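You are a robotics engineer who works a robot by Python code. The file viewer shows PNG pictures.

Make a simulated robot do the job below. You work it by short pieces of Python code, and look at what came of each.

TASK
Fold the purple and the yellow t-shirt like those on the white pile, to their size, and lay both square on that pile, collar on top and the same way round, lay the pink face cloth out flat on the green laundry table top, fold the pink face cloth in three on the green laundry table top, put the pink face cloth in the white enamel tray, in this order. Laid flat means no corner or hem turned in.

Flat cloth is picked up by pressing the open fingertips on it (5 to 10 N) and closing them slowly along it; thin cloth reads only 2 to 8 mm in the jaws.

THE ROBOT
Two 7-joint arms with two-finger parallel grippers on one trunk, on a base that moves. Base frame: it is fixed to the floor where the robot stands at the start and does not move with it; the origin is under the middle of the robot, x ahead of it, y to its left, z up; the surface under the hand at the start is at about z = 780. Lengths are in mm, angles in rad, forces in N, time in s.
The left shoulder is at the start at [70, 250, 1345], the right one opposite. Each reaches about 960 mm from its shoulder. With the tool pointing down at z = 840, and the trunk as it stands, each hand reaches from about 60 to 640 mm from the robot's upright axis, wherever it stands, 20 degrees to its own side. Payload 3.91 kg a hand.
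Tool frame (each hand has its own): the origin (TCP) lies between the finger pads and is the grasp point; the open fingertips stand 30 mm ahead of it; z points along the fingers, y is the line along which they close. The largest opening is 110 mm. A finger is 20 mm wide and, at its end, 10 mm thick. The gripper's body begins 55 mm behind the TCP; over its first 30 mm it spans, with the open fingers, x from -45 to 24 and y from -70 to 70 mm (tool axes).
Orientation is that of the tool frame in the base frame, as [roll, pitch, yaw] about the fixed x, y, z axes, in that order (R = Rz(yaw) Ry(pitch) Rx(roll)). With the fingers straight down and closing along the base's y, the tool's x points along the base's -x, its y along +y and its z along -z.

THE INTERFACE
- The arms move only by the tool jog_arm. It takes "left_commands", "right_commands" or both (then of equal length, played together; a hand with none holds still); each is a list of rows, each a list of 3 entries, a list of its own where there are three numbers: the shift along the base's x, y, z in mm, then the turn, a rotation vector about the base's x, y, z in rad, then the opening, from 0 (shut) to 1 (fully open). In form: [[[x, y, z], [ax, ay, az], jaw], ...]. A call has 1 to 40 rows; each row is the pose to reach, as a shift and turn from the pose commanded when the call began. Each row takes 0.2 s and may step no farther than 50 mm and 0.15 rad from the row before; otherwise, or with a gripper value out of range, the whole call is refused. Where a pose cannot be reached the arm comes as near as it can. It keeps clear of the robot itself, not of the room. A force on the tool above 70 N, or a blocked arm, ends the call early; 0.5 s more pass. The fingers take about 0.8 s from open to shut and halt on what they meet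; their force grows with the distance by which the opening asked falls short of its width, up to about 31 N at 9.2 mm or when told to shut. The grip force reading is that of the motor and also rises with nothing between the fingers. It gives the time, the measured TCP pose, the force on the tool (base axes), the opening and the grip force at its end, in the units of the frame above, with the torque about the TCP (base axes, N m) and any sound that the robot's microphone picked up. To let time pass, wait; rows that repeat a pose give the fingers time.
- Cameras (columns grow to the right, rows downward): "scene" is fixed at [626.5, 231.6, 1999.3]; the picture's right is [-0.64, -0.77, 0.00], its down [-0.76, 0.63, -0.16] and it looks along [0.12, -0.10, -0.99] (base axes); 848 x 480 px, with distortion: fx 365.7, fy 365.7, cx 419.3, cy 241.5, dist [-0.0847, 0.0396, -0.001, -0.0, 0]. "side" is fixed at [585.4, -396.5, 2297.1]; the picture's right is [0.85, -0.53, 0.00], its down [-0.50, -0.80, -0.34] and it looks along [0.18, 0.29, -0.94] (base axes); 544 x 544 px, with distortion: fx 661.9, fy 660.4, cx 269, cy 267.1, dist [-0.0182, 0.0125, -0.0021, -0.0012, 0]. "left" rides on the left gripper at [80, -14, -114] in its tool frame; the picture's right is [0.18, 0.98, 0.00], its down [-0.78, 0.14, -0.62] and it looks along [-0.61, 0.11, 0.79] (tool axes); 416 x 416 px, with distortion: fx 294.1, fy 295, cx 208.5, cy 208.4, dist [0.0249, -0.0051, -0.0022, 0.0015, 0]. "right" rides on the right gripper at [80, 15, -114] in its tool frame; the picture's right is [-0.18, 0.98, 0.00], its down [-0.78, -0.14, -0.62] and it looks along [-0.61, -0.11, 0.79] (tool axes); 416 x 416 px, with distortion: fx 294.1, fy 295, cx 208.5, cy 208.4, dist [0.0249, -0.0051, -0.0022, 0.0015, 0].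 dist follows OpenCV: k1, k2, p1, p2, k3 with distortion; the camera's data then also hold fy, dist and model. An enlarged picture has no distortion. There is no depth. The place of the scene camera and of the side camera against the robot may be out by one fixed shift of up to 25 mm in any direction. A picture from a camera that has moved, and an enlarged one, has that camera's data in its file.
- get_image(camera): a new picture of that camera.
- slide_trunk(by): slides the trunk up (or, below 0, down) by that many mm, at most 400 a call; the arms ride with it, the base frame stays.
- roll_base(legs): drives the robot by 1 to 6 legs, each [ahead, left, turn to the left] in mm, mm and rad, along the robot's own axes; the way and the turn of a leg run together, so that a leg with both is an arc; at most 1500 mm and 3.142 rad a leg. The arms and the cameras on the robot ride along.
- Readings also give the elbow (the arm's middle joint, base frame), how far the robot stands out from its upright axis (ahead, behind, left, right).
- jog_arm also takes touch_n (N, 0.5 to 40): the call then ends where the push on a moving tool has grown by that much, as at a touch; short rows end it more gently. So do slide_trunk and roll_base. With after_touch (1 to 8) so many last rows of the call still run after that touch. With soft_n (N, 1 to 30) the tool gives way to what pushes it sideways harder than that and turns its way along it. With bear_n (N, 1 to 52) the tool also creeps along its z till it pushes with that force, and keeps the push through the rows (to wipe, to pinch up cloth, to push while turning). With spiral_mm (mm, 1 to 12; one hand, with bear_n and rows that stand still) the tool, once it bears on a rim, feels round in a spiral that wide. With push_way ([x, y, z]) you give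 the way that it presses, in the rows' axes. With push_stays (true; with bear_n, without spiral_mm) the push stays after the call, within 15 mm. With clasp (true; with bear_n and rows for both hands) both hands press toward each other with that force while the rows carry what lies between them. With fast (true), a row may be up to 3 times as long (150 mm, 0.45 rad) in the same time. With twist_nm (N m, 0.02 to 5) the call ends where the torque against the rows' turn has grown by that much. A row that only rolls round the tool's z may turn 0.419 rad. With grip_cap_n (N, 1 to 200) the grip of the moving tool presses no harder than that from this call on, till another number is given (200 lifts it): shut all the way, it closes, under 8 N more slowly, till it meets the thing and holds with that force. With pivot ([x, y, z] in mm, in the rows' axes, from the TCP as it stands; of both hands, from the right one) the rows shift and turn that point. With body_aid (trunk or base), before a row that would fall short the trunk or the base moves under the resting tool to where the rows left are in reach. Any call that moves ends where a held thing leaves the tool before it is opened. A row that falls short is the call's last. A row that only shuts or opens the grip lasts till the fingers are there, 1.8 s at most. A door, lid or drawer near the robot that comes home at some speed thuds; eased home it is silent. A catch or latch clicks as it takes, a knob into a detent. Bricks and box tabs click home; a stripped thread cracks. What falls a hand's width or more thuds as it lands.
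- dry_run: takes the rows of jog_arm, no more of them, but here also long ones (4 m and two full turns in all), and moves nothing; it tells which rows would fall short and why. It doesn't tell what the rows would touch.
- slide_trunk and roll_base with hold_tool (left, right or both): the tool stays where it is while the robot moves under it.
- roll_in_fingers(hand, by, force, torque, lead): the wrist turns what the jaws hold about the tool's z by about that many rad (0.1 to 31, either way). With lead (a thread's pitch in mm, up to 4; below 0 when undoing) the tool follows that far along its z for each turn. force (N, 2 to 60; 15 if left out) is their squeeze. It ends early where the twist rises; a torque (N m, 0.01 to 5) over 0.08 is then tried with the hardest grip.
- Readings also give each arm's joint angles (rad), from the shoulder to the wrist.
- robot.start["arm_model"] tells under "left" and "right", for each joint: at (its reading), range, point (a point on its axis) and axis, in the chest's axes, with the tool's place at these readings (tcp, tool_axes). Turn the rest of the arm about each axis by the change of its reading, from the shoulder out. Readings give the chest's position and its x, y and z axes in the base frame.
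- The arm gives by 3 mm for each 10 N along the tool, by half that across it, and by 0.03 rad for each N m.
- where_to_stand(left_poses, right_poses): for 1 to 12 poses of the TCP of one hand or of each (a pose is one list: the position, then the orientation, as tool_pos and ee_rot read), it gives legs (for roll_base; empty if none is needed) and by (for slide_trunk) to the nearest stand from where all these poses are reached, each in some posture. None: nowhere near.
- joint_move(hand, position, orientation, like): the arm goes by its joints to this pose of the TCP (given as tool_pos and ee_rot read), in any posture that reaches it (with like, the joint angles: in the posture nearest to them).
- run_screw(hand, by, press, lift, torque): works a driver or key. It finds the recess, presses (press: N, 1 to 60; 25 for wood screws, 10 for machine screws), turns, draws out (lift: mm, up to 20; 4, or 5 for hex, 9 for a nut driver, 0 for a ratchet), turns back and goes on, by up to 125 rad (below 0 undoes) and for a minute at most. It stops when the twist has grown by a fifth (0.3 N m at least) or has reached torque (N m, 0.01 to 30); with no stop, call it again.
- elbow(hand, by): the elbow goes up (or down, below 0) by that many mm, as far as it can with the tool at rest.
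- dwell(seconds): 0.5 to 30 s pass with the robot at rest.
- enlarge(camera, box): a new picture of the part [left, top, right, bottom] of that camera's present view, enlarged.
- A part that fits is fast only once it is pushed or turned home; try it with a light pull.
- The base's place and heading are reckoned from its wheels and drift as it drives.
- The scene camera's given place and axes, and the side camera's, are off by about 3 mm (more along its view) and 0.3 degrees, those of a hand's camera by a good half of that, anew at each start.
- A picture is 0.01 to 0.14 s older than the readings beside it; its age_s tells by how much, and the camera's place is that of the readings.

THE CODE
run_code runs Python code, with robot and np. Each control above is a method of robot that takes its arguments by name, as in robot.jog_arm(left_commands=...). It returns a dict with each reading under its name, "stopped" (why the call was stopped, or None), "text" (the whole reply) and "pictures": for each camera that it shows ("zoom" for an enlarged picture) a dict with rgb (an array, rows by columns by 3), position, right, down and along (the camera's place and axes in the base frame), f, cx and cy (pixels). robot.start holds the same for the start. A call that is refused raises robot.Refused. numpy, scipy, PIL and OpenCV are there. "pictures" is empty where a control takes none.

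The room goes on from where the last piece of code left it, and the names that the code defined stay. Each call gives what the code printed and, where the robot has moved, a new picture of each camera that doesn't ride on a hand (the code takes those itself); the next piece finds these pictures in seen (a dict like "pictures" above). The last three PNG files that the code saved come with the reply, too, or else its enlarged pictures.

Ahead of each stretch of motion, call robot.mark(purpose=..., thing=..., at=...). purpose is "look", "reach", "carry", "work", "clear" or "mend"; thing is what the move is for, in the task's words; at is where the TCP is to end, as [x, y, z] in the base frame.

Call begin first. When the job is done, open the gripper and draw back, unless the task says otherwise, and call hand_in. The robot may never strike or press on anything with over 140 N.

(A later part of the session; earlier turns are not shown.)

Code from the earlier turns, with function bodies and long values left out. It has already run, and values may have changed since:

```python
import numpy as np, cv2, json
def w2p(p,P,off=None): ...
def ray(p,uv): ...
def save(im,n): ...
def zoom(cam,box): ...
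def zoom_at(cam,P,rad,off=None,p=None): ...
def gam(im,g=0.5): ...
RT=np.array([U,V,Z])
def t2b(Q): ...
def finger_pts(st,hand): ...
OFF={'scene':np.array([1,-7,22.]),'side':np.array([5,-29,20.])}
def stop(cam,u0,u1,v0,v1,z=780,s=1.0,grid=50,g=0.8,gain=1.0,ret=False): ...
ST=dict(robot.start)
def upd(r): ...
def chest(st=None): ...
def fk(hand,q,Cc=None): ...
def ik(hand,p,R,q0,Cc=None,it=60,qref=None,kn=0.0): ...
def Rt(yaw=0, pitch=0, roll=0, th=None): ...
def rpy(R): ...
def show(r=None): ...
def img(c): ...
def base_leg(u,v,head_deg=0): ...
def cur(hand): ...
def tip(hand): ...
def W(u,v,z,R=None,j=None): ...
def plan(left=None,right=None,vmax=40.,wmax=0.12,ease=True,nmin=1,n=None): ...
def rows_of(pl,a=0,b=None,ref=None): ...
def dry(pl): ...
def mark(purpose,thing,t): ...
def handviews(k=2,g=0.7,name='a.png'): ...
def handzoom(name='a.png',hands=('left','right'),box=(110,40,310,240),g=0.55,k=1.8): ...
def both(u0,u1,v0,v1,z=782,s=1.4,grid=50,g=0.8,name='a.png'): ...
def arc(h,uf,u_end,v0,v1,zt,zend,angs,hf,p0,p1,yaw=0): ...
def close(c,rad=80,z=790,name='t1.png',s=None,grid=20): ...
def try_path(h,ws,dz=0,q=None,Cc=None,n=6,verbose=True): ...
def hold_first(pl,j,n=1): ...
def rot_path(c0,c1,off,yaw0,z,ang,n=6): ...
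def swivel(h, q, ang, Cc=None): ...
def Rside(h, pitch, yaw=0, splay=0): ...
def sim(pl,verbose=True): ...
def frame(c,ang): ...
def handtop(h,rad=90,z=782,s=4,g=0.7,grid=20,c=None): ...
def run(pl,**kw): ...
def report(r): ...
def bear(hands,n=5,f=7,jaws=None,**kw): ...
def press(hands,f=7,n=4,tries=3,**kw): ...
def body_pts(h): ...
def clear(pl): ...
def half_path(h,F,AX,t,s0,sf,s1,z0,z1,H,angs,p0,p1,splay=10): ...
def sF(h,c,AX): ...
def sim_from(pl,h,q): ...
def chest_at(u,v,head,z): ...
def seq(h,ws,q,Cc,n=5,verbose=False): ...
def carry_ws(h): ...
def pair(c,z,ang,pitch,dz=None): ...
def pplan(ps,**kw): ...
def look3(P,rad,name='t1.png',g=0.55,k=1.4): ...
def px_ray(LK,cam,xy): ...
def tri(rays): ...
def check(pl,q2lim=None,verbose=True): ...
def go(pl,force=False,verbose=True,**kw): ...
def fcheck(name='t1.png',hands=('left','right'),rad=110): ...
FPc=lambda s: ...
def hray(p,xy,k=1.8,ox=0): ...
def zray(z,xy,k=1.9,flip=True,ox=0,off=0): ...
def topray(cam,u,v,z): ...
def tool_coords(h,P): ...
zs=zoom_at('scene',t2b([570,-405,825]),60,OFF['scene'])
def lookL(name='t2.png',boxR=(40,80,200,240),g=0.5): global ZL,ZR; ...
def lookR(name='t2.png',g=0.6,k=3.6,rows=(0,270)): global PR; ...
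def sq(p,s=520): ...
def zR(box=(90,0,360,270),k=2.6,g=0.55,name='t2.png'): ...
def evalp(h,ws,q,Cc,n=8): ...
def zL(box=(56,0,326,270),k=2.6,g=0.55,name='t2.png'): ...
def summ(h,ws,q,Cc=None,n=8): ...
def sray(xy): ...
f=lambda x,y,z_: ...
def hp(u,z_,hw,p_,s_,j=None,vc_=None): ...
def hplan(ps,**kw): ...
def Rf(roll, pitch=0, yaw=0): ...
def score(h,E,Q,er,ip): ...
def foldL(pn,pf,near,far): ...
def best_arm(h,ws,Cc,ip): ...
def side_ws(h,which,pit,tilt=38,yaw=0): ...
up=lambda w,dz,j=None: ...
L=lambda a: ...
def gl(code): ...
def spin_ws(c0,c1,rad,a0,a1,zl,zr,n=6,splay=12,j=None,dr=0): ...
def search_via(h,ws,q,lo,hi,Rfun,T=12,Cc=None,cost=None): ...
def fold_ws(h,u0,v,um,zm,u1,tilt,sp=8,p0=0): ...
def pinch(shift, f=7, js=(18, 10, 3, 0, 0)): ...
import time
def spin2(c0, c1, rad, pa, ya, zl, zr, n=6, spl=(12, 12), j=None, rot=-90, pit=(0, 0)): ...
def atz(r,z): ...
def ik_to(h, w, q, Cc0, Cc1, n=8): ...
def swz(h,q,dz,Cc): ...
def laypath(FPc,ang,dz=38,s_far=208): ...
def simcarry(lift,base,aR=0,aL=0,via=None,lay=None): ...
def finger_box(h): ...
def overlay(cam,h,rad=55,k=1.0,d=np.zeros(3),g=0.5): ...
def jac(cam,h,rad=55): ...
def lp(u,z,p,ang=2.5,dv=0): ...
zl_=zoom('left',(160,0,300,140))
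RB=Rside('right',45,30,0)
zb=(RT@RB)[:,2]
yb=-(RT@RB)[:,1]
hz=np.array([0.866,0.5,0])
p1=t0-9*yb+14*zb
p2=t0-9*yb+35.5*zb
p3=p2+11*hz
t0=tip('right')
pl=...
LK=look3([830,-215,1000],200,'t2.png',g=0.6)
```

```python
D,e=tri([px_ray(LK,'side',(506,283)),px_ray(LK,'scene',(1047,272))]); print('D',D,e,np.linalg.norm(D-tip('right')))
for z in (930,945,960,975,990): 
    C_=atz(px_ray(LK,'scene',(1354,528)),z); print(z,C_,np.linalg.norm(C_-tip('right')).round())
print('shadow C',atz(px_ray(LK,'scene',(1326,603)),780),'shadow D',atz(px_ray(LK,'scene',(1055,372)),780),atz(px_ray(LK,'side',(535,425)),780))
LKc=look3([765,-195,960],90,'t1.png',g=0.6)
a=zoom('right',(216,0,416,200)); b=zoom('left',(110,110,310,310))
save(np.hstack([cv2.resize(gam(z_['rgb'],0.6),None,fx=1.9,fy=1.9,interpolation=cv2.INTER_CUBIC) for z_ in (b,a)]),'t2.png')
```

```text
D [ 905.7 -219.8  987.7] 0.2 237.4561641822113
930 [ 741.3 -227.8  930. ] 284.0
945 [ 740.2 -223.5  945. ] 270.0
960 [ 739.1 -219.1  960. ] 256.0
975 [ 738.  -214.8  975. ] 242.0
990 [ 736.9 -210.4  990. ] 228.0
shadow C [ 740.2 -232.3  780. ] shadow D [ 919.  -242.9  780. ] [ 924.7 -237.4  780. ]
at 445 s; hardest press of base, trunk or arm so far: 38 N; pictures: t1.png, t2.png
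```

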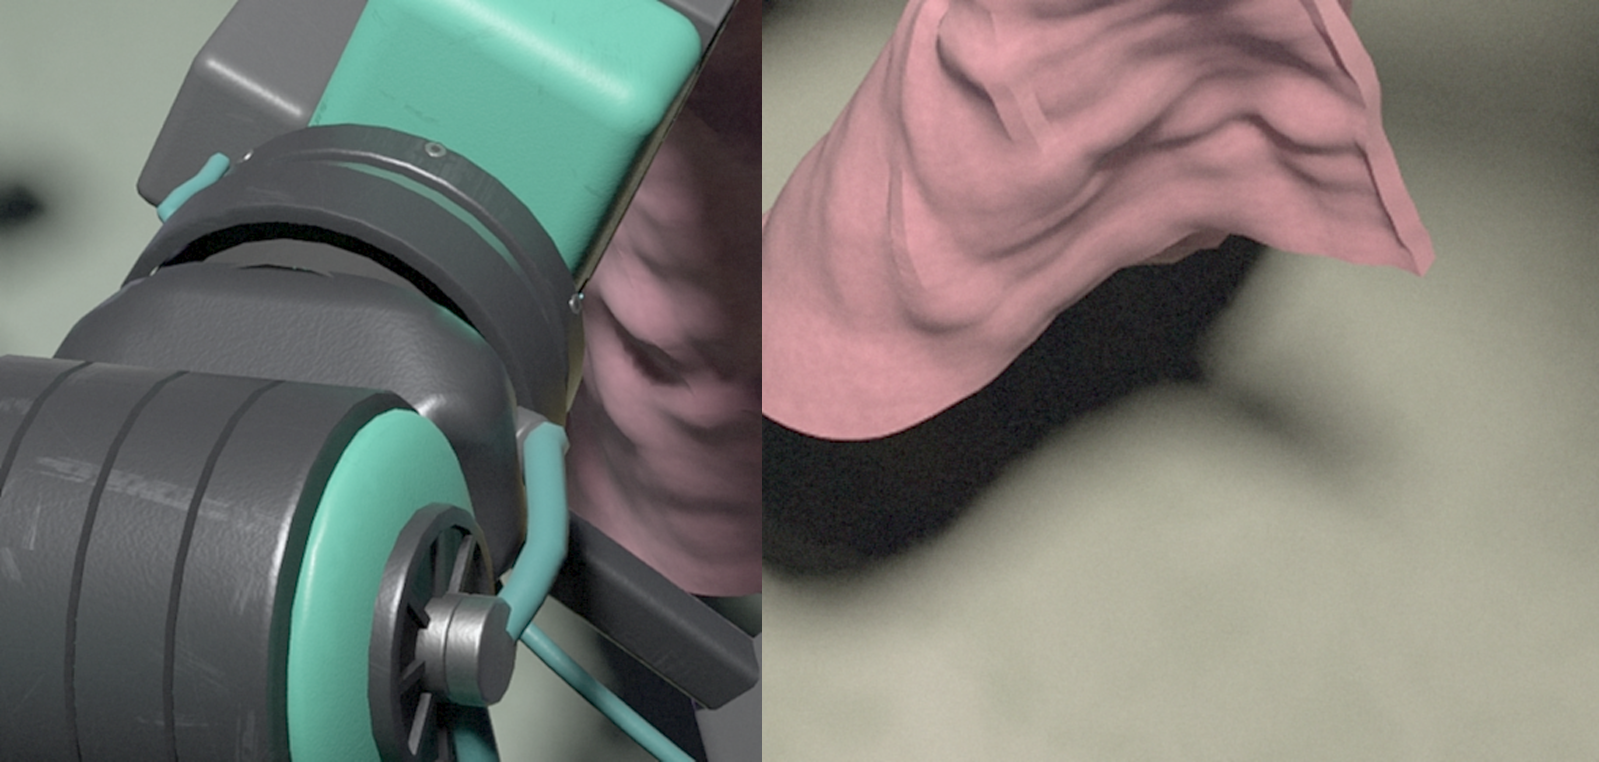

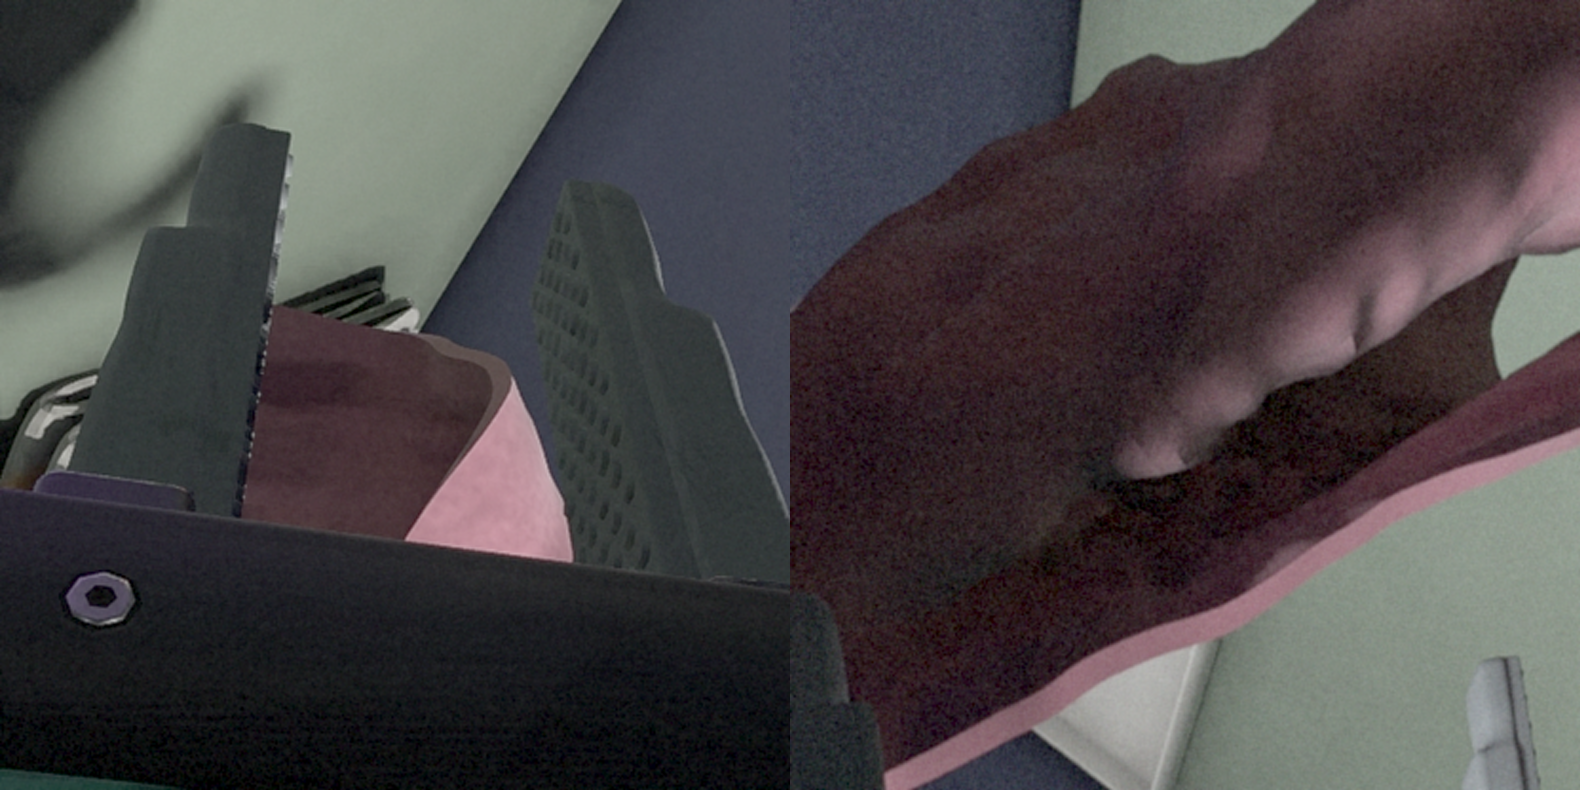

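```python
Cn=np.array([739.,-217,968]); qL=np.array(ST['left_joint angles'])
for yaw,sp in ((65,70),(60,60),(70,75),(55,70)):
    RC=Rside('left',0,yaw,sp); zc=(RT@RC)[:,2]
    ws=[W(715,-100,975,Rside('left',25,35,42)),W(*(Cn-60*zc),RC),W(*(Cn+18*zc),RC),W(740,-60,1080,Rside('left',25,30,42)),W(780,10,1100,Rside('left',45,0,12))]
    print(yaw,sp,zc.round(2)); q=summ('left',ws[:3],qL,chest(),5); summ('left',ws[3:],q,chest(),5)
```

```text
65 70 [ 0.85 -0.4  -0.34]
l err 0.0 elb v 14.0 203.0 end elb [ 244.   14. 1140.] wr [ 567. -137. 1037.] |q6| 0.12 0.92 q2 -0.27 q4max 2.02 [-0.43 -0.27 -0.44  1.62 -0.24 -0.12 -0.19]
l err 0.0 elb v 71.0 337.0 end elb [ 407.  337. 1155.] wr [ 628.   56. 1252.] |q6| 0.34 1.23 q2 -0.12 q4max 2.3 [ 0.02  0.58 -0.7   2.3  -0.   -1.23 -0.72]
60 60 [ 0.75 -0.43 -0.5 ]
l err 0.0 elb v 34.0 203.0 end elb [ 260.   34. 1128.] wr [ 588. -130. 1069.] |q6| 0.42 0.92 q2 -0.22 q4max 2.02 [-0.38 -0.22 -0.49  1.7  -0.19 -0.42 -0.2 ]
l err 0.0 elb v 82.0 325.0 end elb [ 396.  325. 1147.] wr [ 628.   56. 1252.] |q6| 0.57 1.23 q2 -0.09 q4max 2.3 [-0.01  0.54 -0.66  2.3  -0.   -1.23 -0.77]
70 75 [ 0.91 -0.33 -0.26]
l err 0.0 elb v -19.0 203.0 end elb [ 237.  -19. 1156.] wr [ 556. -150. 1020.] |q6| 0.07 0.92 q2 -0.36 q4max 2.02 [-0.46 -0.36 -0.37  1.55 -0.31  0.07 -0.19]
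l err 0.0 elb v 45.0 344.0 end elb [ 414.  344. 1160.] wr [ 628.   56. 1252.] |q6| 0.19 1.23 q2 -0.19 q4max 2.3 [ 0.05  0.6  -0.73  2.3  -0.   -1.23 -0.69]
55 70 [ 0.77 -0.54 -0.34]
l err 0.0 elb v 89.0 203.0 end elb [ 279.   89. 1113.] wr [ 584. -108. 1037.] |q6| 0.2 0.92 q2 -0.07 q4max 2.02 [-0.31 -0.07 -0.57  1.64  0.01 -0.2  -0.25]
l err 0.0 elb v 125.0 334.0 end elb [ 404.  334. 1153.] wr [ 628.   56. 1252.] |q6| 0.39 1.23 q2 0.02 q4max 2.3 [ 0.01  0.57 -0.69  2.3  -0.   -1.23 -0.73]
at 445 s; hardest press of base, trunk or arm so far: 38 N; pictures: none, as the robot has not moved
```

```python
RC=Rside('left',0,57,58); zc=(RT@RC)[:,2]; print(zc.round(2))
Cn=np.array([747.,-170,968]); pre=Cn-75*zc
mark('reach','pink face cloth',Cn)
pl=plan(left=[W(715,-85,985,Rside('left',22,36,40),40),W(*pre,RC,40)],right=[W(812,-216,1205,Rside('right',55,1,12)),W(815,-200,1205,Rside('right',55,-8,14))],vmax=12,wmax=0.08)
go(pl)
handviews(1.8,0.7,'t1.png')
LK=look3([770,-170,980],120,'t2.png',g=0.6)
```

```text
[ 0.71 -0.46 -0.53]
 sim left n 17 err [0.02 0.  ] elbow v 129.0 205.0 z 1109.0 wrist u< 605.0 v -34.0 -7.0 q2min 0.02 q4min 1.96 |q6| 0.58 0.94 qend [-0.52  0.02 -0.5   2.06 -0.01 -0.58 -0.25]
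 sim right n 17 err [0.02 0.  ] elbow v -512.0 -434.0 z 1103.0 wrist u< 636.0 v -289.0 -228.0 q2min 0.19 q4min 2.37 |q6| 1.33 1.42 qend [ 0.04  0.19 -0.63  2.37 -0.29 -1.42 -0.93]
  arms min axis distance 261.0
  body left zmin 970.0 u< 753.0 v -168.0 62.0 []
  body right zmin 1192.0 u< 792.0 v -367.0 -161.0 []
 dry: every row is in reach
L tip [ 693.8 -135.4 1007.4] z [ 0.71 -0.46 -0.53] y [0.54 0.84 0.  ] w 38.6 F [-0.2 -0.4  0.4] g 0.0 elb [ 204.  131. 1141.] q [-0.52  0.03 -0.5   2.06 -0.02 -0.58 -0.24]
R tip [ 814.6 -200.3 1205.1] z [ 0.82  0.13 -0.55] y [-0.56  0.08 -0.82] w 3.2 F [0.1 0.5 0.4] g 28.3 elb [ 422. -436. 1103.] q [ 0.04  0.19 -0.63  2.37 -0.29 -1.42 -0.93]
t 448.7 base [ 318. -120.] 0.4 chest z 1496.4 stopped None
at 450 s; hardest press of base, trunk or arm so far: 38 N; pictures: scene, side, t1.png, t2.png
```

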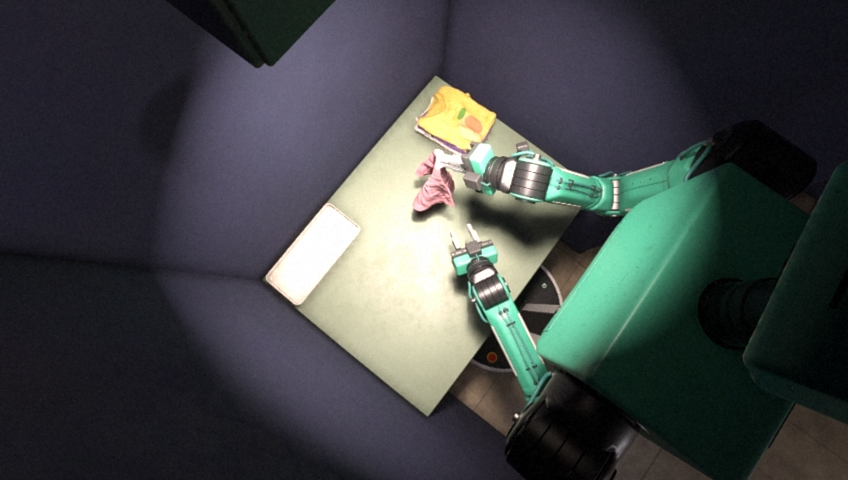

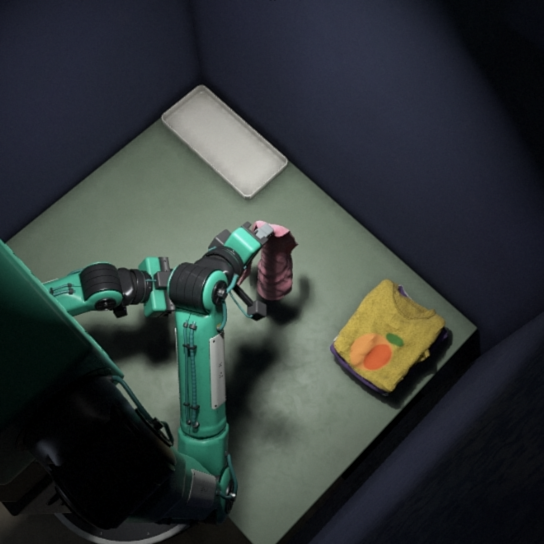

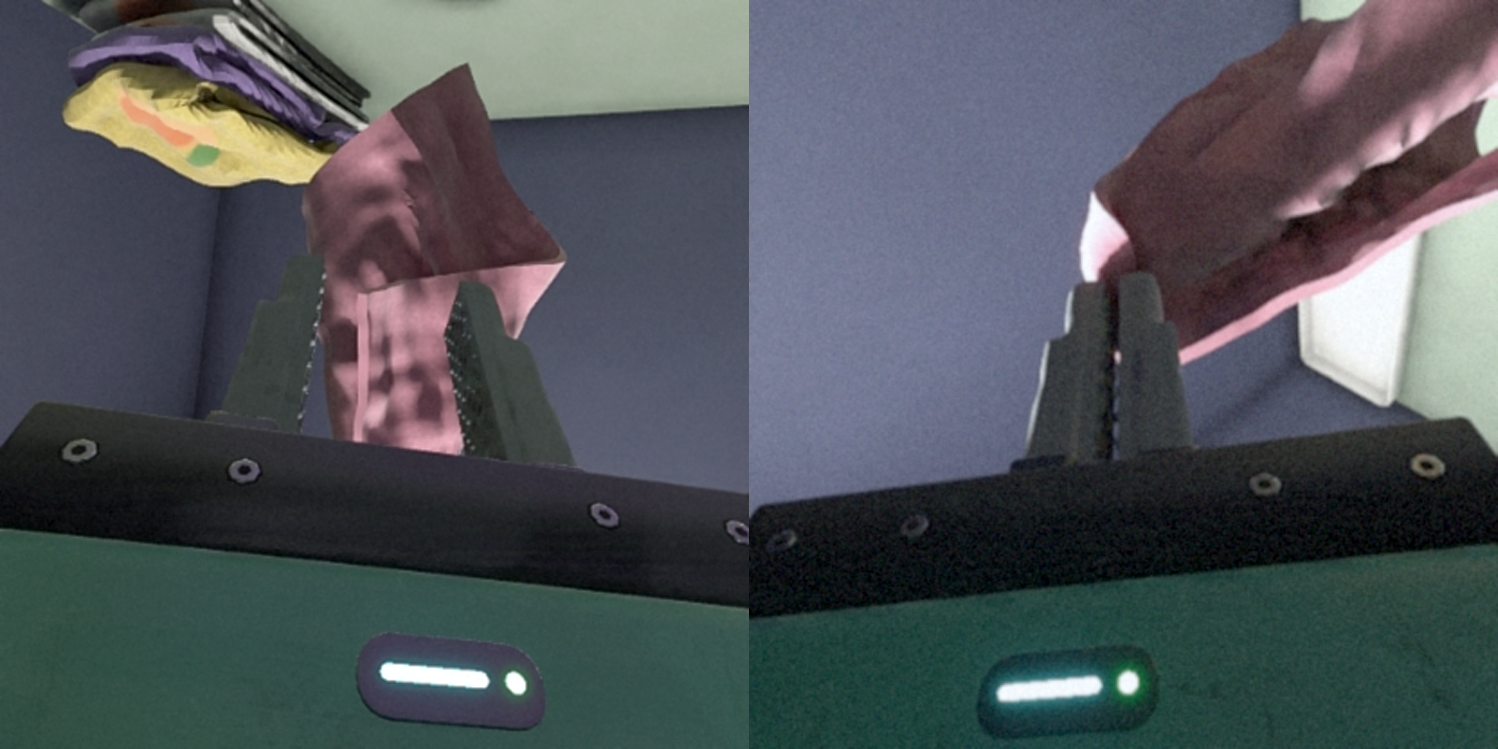

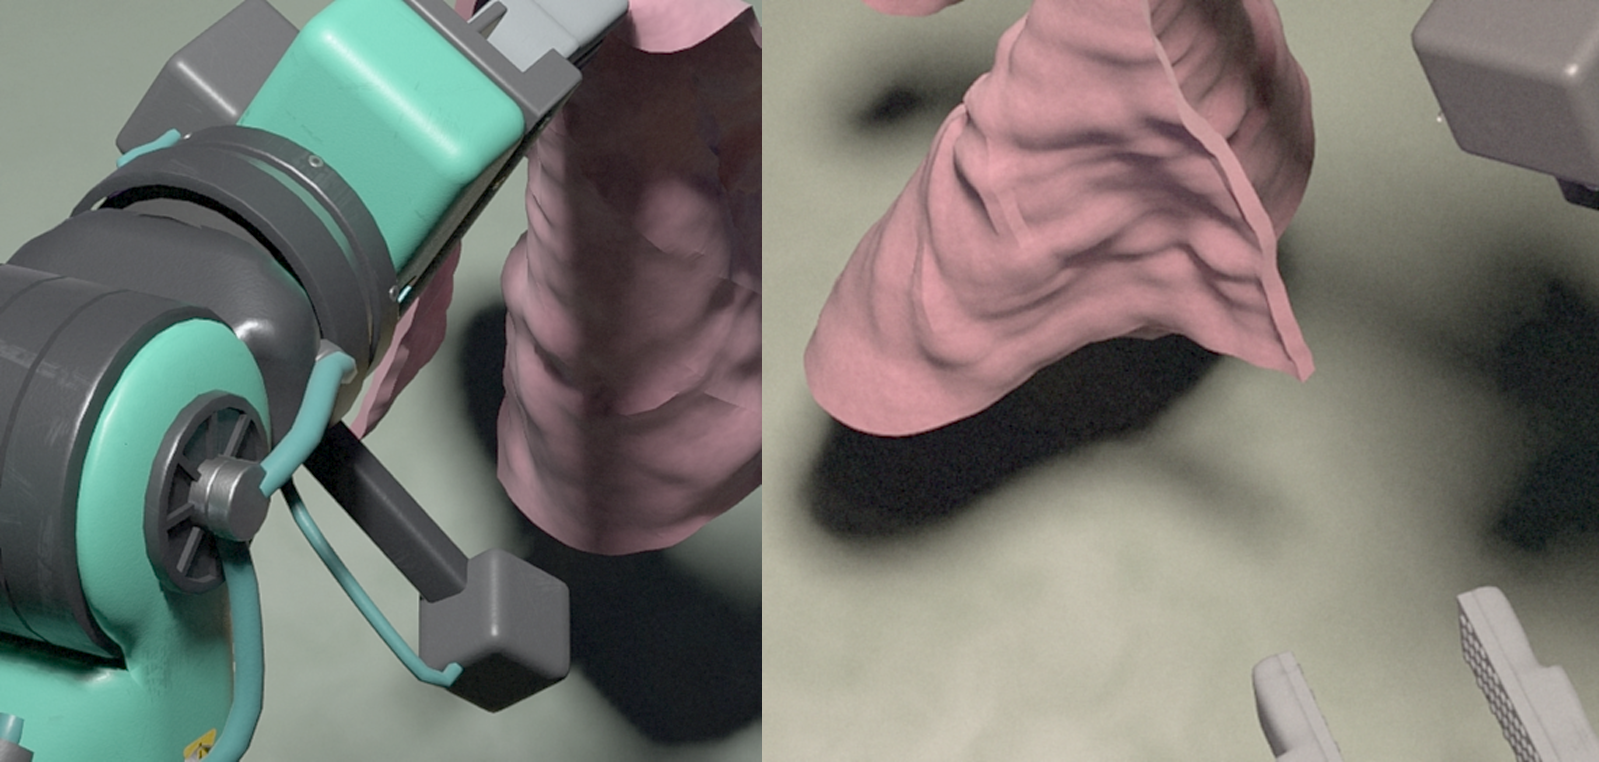

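```python
ims=[]
for i in range(2):
    zl_=zoom('left',(140,90,300,250)); zs=zoom_at('scene',t2b([748,-185,968]),45,OFF['scene'])
    A_=cv2.resize(gam(zl_['rgb'],0.7),(480,480)); B_=gam(zs['rgb'],0.7)[:,184:664]
    ims.append(np.hstack([A_,B_])); time.sleep(0.3)
save(np.vstack(ims),'t1.png'); print(zl_['rgb'].shape,zs['rgb'].shape)
```

```text
Traceback (most recent call last):
  File "code222", line 5, in <module>
    ims.append(np.hstack([A_,B_])); time.sleep(0.3)
               ~~~~~~~~~^^^^^^^^^
ValueError: all the input array dimensions except for the concatenation axis must match exactly, but along dimension 0, the array at index 0 has size 480 and the array at index 1 has size 482
at 451 s; hardest press of base, trunk or arm so far: 38 N; pictures: 882_zoom.png, 883_zoom.png
```

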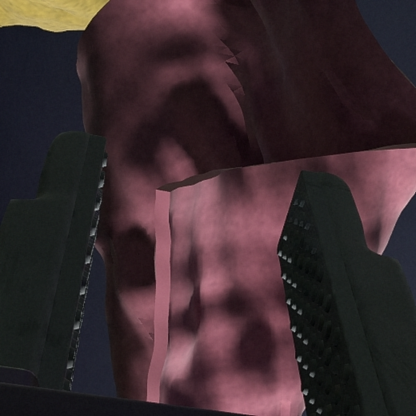

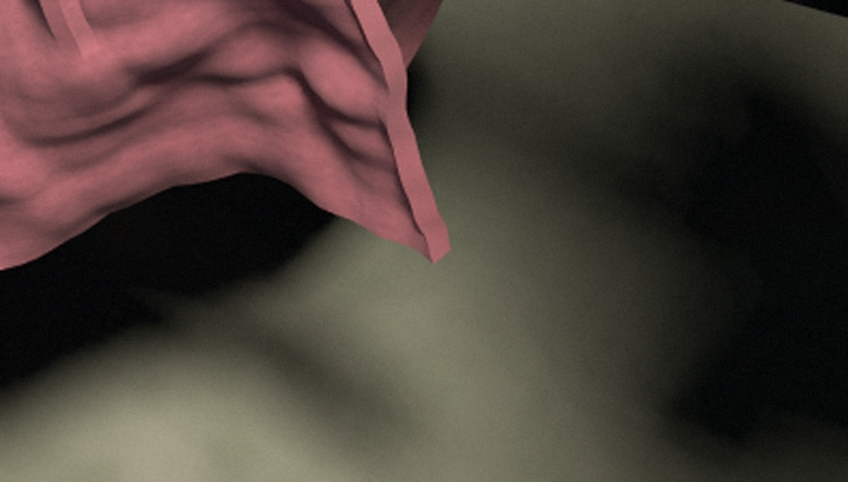

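```python
def rr(z,xy,off=0): return np.array(z['position'])+off,ray(z,[xy])[0]
P,e=tri([rr(zl_,(163,190)),rr(zs,(442,256),OFF['scene'])]); print(P,e,np.linalg.norm(P-tip('right')))
print('tool',tool_coords('left',P)-[0,0,30])
P2,e=tri([rr(zl_,(300,160)),rr(zs,(255,173),OFF['scene'])]); print('lower edge',P2,e,tool_coords('left',P2)-[0,0,30])
zl2=zoom('left',(140,90,300,250)); print(np.abs(zl2['rgb'].astype(int)-zl_['rgb']).mean())
```

```text
[ 744.8 -171.7 1005.3] 4.0 213.5347904381483
tool [-31.5  -2.8  54.1]
lower edge [ 786.2 -156.6  989.5] 14.0 [-32.2  32.4  85. ]
6.21594743897929
at 451 s; hardest press of base, trunk or arm so far: 38 N; pictures: 884_zoom.png
```

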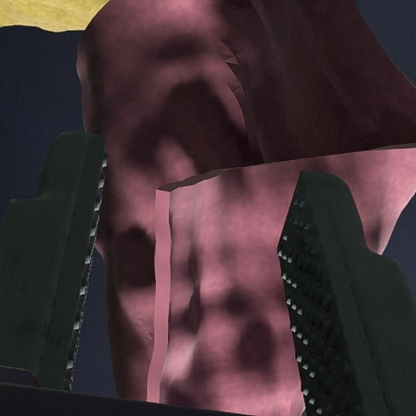

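```python
ray1=rr(zl_,(163,190))
RC=Rside('left',0,64,64); Rm=RT@RC; xc,yc,zc=Rm[:,0],Rm[:,1],Rm[:,2]; print(xc.round(2),yc.round(2),zc.round(2))
Cn=np.array([745.,-170,1005])
pre=Cn-8*xc+5*yc-22*zc
pl=plan(left=[W(*pre,RC,40)],vmax=10,wmax=0.06)
go(pl)
zl_=zoom('left',(130,60,310,240)); zs=zoom_at('scene',t2b([740,-170,1005]),50,OFF['scene'])
save(np.hstack([cv2.resize(gam(zl_['rgb'],0.7),None,fx=1.8,fy=1.8,interpolation=cv2.INTER_CUBIC)[:482*1],gam(zs['rgb'],0.7)]),'t1.png')
save(cv2.resize(gam(zl_['rgb'],0.7),None,fx=2,fy=2,interpolation=cv2.INTER_CUBIC),'t2.png')
```

```text
[-0.39  0.19 -0.9 ] [ 0.44  0.9  -0.  ] [ 0.81 -0.39 -0.44]
 sim left n 6 err [0. 0.] elbow v 65.0 123.0 z 1140.0 wrist u< 551.0 v -71.0 -37.0 q2min -0.14 q4min 1.97 |q6| 0.44 0.57 qend [-0.51 -0.14 -0.47  1.97 -0.13 -0.44 -0.22]
  body left zmin 992.0 u< 712.0 v -196.0 32.0 []
 dry: every row is in reach
L tip [ 732.1 -159.2 1022. ] z [ 0.81 -0.4  -0.43] y [ 0.44  0.9  -0.  ] w 38.6 F [-0.2 -0.2  0.5] g 0.0 elb [ 210.   68. 1143.] q [-0.51 -0.13 -0.47  1.97 -0.12 -0.44 -0.22]
R tip [ 814.3 -200.9 1205.2] z [ 0.82  0.13 -0.55] y [-0.56  0.08 -0.82] w 3.2 F [0.3 0.3 0.3] g 28.4 elb [ 421. -436. 1103.] q [ 0.04  0.19 -0.63  2.37 -0.3  -1.42 -0.93]
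t 452.3 base [ 318. -120.] 0.4 chest z 1496.4 stopped None
at 452 s; hardest press of base, trunk or arm so far: 38 N; pictures: scene, side, t1.png, t2.png
```

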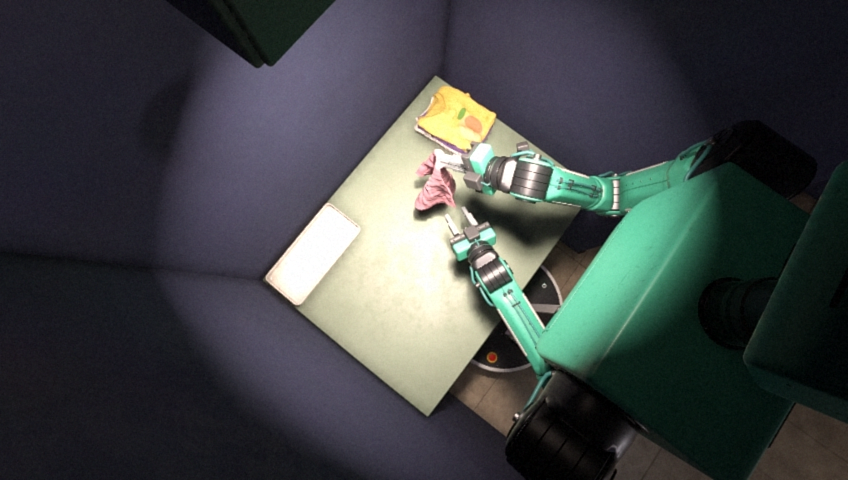

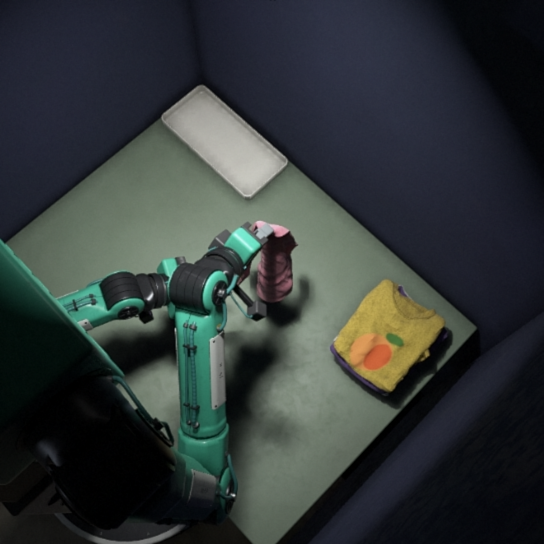

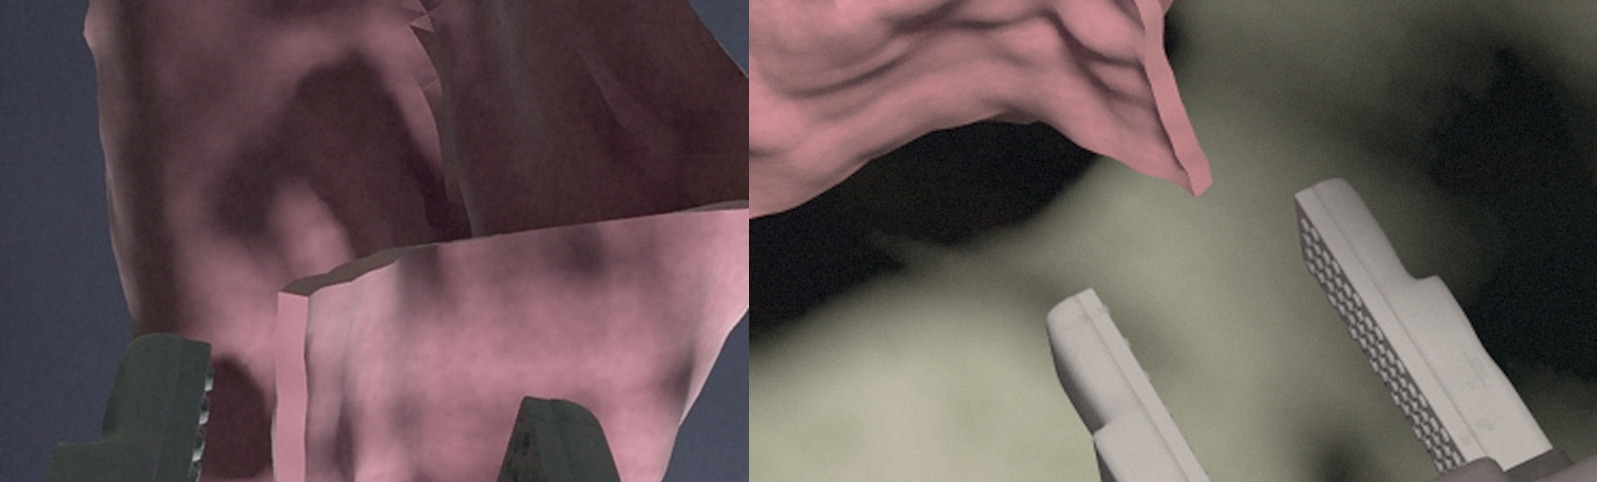

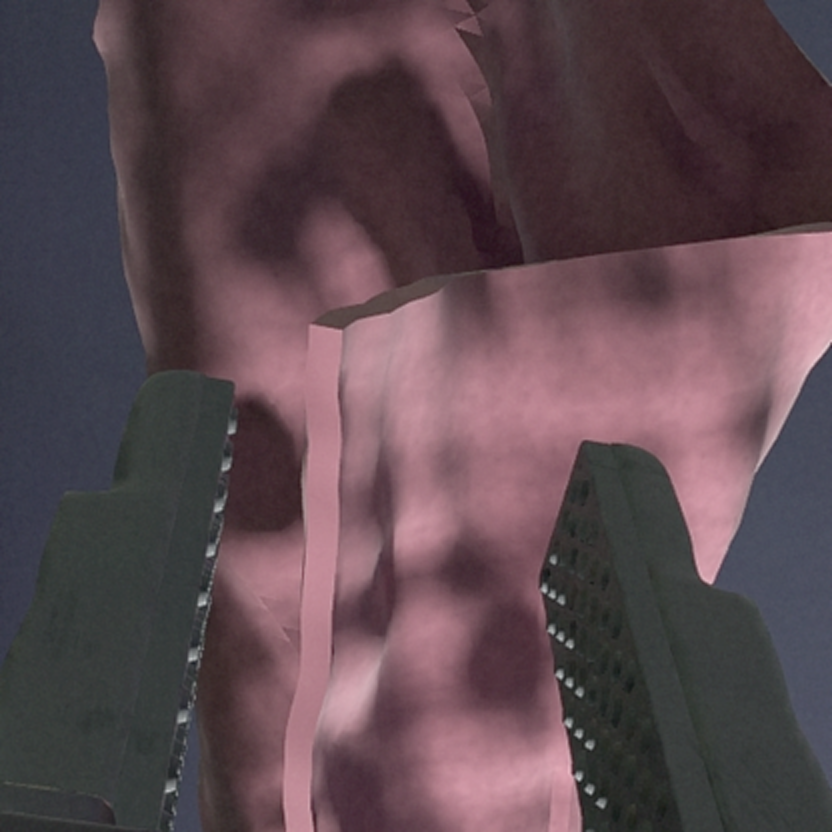

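```python
ray2=rr(zl_,(326/2,326/2))
P,e=tri([ray1,ray2]); print('hand-hand',P,e,tool_coords('left',P)-[0,0,30])
p,R=cur('left')
pts=np.array([p+R@np.array([-10,-19.3,30]),p+R@np.array([-10,19.3,30])])
uv=w2p(zs,pts,OFF['scene']); act=np.array([[1297-749,196],[1092-749,289.]]); print(uv.round(),act)
sh=(act-uv).mean(0)
P,e=tri([ray2,rr(zs,np.array([1205-749,188])-sh,OFF['scene'])]); print('hand-scene',P,e,tool_coords('left',P)-[0,0,30])
P3,e=tri([rr(zl_,(445/2,281/2)),rr(zs,np.array([1100-749,152])-sh,OFF['scene'])]); print('edge',P3,e,tool_coords('left',P3)-[0,0,30])
```

```text
hand-hand [ 783.6 -188.8 1002.7] 0.4 [-8.2 -3.7 61.8]
[[525. 215.]
 [336. 304.]] [[548. 196.]
 [343. 289.]]
hand-scene [ 743.7 -174.4 1005.5] 2.8 [ 7.5 -8.5 22.6]
edge [ 764.6 -168.4  996.4] 4.4 [ 8.8  6.2 41. ]
at 452 s; hardest press of base, trunk or arm so far: 38 N; pictures: none, as the robot has not moved
```

```python
t0=tip('left'); g1=t0+42*zc-1*yc
pl=plan(left=[W(*g1,RC,40)],vmax=10)
go(pl,verbose=False)
zl_=zoom('left',(130,60,310,240)); zs=zoom_at('scene',t2b([745,-170,1005]),50,OFF['scene'])
save(np.hstack([cv2.resize(gam(zl_['rgb'],0.7),(482,482),interpolation=cv2.INTER_CUBIC),gam(zs['rgb'],0.7)]),'t1.png')
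```

```text
dry: every row is in reach
L tip [ 766.2 -175.7 1004.1] z [ 0.81 -0.39 -0.44] y [0.43 0.9  0.  ] w 38.6 F [-0.4 -0.4  0.4] g 0.1 elb [ 251.   65. 1126.] q [-0.4  -0.14 -0.49  1.86 -0.23 -0.44 -0.08]
R tip [ 814.2 -200.6 1205.1] z [ 0.82  0.13 -0.55] y [-0.56  0.08 -0.82] w 3.2 F [0.2 0.4 0.1] g 27.8 elb [ 421. -436. 1103.] q [ 0.04  0.2  -0.63  2.38 -0.3  -1.42 -0.93]
t 454.2 base [ 318. -120.] 0.4 chest z 1496.5 stopped None
at 454 s; hardest press of base, trunk or arm so far: 38 N; pictures: scene, side, t1.png
```

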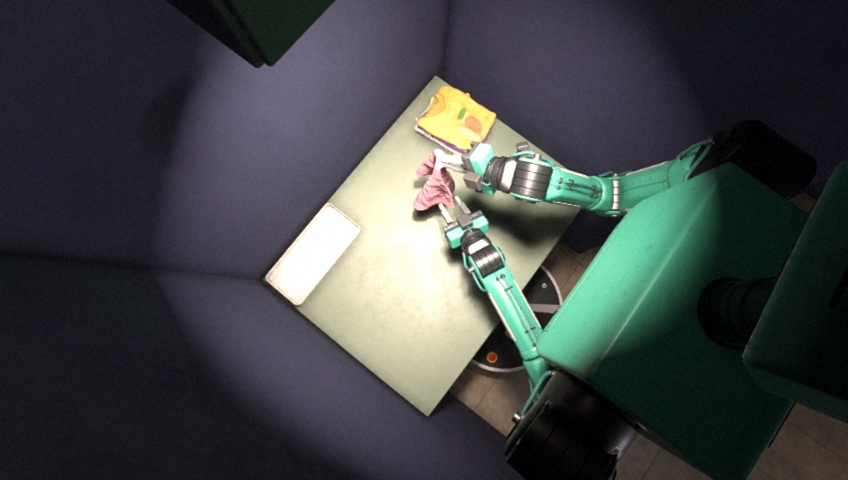

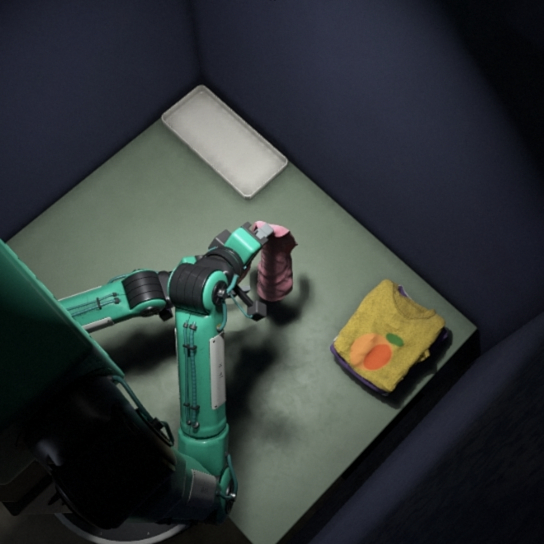

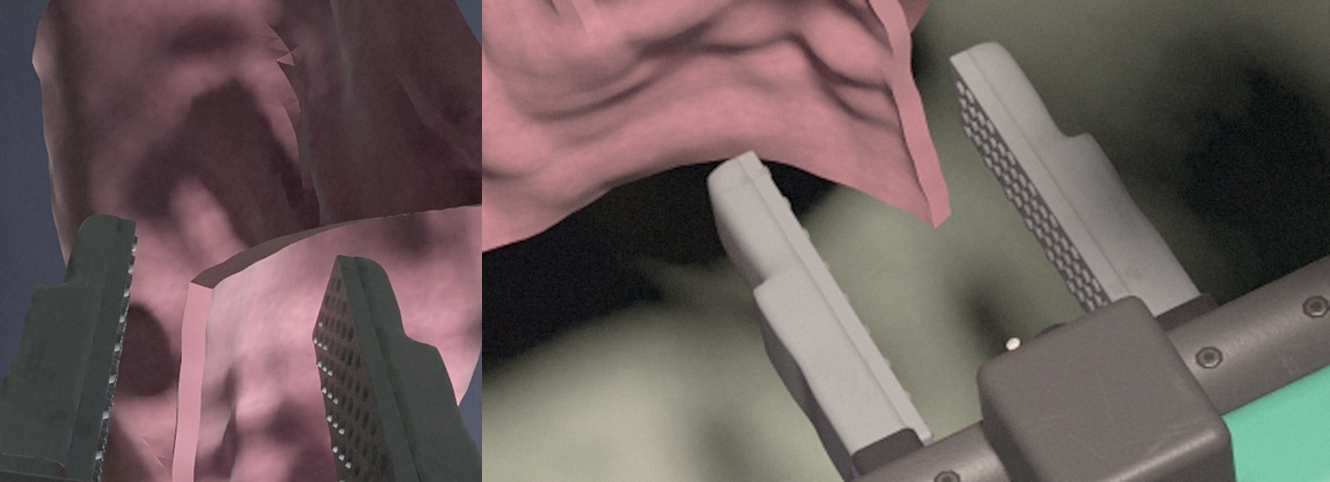

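```python
t0=tip('left')
pl=plan(left=[W(*t0,RC,20),W(*t0,RC,0)],vmax=10,ease=False,n=4)
go(pl,verbose=False)
mark('carry','pink face cloth',[810,-235,1075])
wl=[W(775,-125,1005,Rside('left',8,52,56)),W(792,-70,1035,Rside('left',26,28,36)),W(810,-35,1079,Rside('left',45,0,10))]
wr=[W(813,-220,1180,Rside('right',52,-5,14)),W(812,-236,1140,Rside('right',48,-2,14)),W(810,-238,1072,Rside('right',45,0,14))]
print([np.linalg.norm(a[0]-b[0]).round() for a,b in zip(wl,wr)])
pl=plan(left=wl,right=wr,vmax=16,wmax=0.08)
if ST['left_width']>1: go(pl)
handviews(1.8,0.7,'t1.png')
LK=look3([815,-135,980],190,'t2.png',g=0.6)
```

```text
dry: every row is in reach
L tip [ 765.6 -176.  1003.9] z [ 0.81 -0.4  -0.44] y [ 0.44  0.9  -0.  ] w 3.0 F [-0.6 -0.3  0.5] g 14.5 elb [ 252.   70. 1125.] q [-0.39 -0.12 -0.5   1.86 -0.22 -0.44 -0.08]
R tip [ 814.3 -200.6 1205.2] z [ 0.82  0.13 -0.55] y [-0.56  0.08 -0.82] w 3.2 F [0.2 0.6 0.2] g 28.2 elb [ 421. -436. 1103.] q [ 0.04  0.19 -0.63  2.37 -0.3  -1.42 -0.93]
t 460.2 base [ 318. -120.] 0.4 chest z 1496.5 stopped None
[np.float64(203.0), np.float64(197.0), np.float64(203.0)]
 sim left n 22 err [0.01 0.  ] elbow v 79.0 294.0 z 1107.0 wrist u< 658.0 v -82.0 7.0 q2min -0.1 q4min 1.87 |q6| 0.46 1.27 qend [ 0.13  0.46 -0.82  2.17 -0.1  -1.27 -0.67]
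 sim right n 22 err [0.02 0.  ] elbow v -513.0 -439.0 z 1103.0 wrist u< 655.0 v -291.0 -232.0 q2min 0.2 q4min 2.19 |q6| 1.13 1.41 qend [-0.08  0.39 -0.52  2.19  0.03 -1.13 -0.97]
  arms min axis distance 232.0
  body left zmin 975.0 u< 804.0 v -209.0 87.0 []
  body right zmin 1077.0 u< 805.0 v -370.0 -164.0 []
 dry: every row is in reach
L tip [ 810.6  -34.6 1079.3] z [ 0.7  -0.18 -0.7 ] y [0.71 0.   0.71] w 3.0 F [-0.5 -0.3  0.1] g 14.0 elb [ 448.  295. 1137.] q [ 0.13  0.46 -0.82  2.17 -0.1  -1.27 -0.67]
R tip [ 810.1 -236.9 1071.7] z [ 0.69  0.24 -0.68] y [-0.7   0.   -0.71] w 3.2 F [0.3 0.3 0.3] g 28.5 elb [ 377. -512. 1122.] q [-0.09  0.39 -0.52  2.19  0.02 -1.13 -0.96]
t 464.9 base [ 318. -120.] 0.4 chest z 1496.2 stopped None
at 466 s; hardest press of base, trunk or arm so far: 38 N; pictures: scene, side, t1.png, t2.png
```

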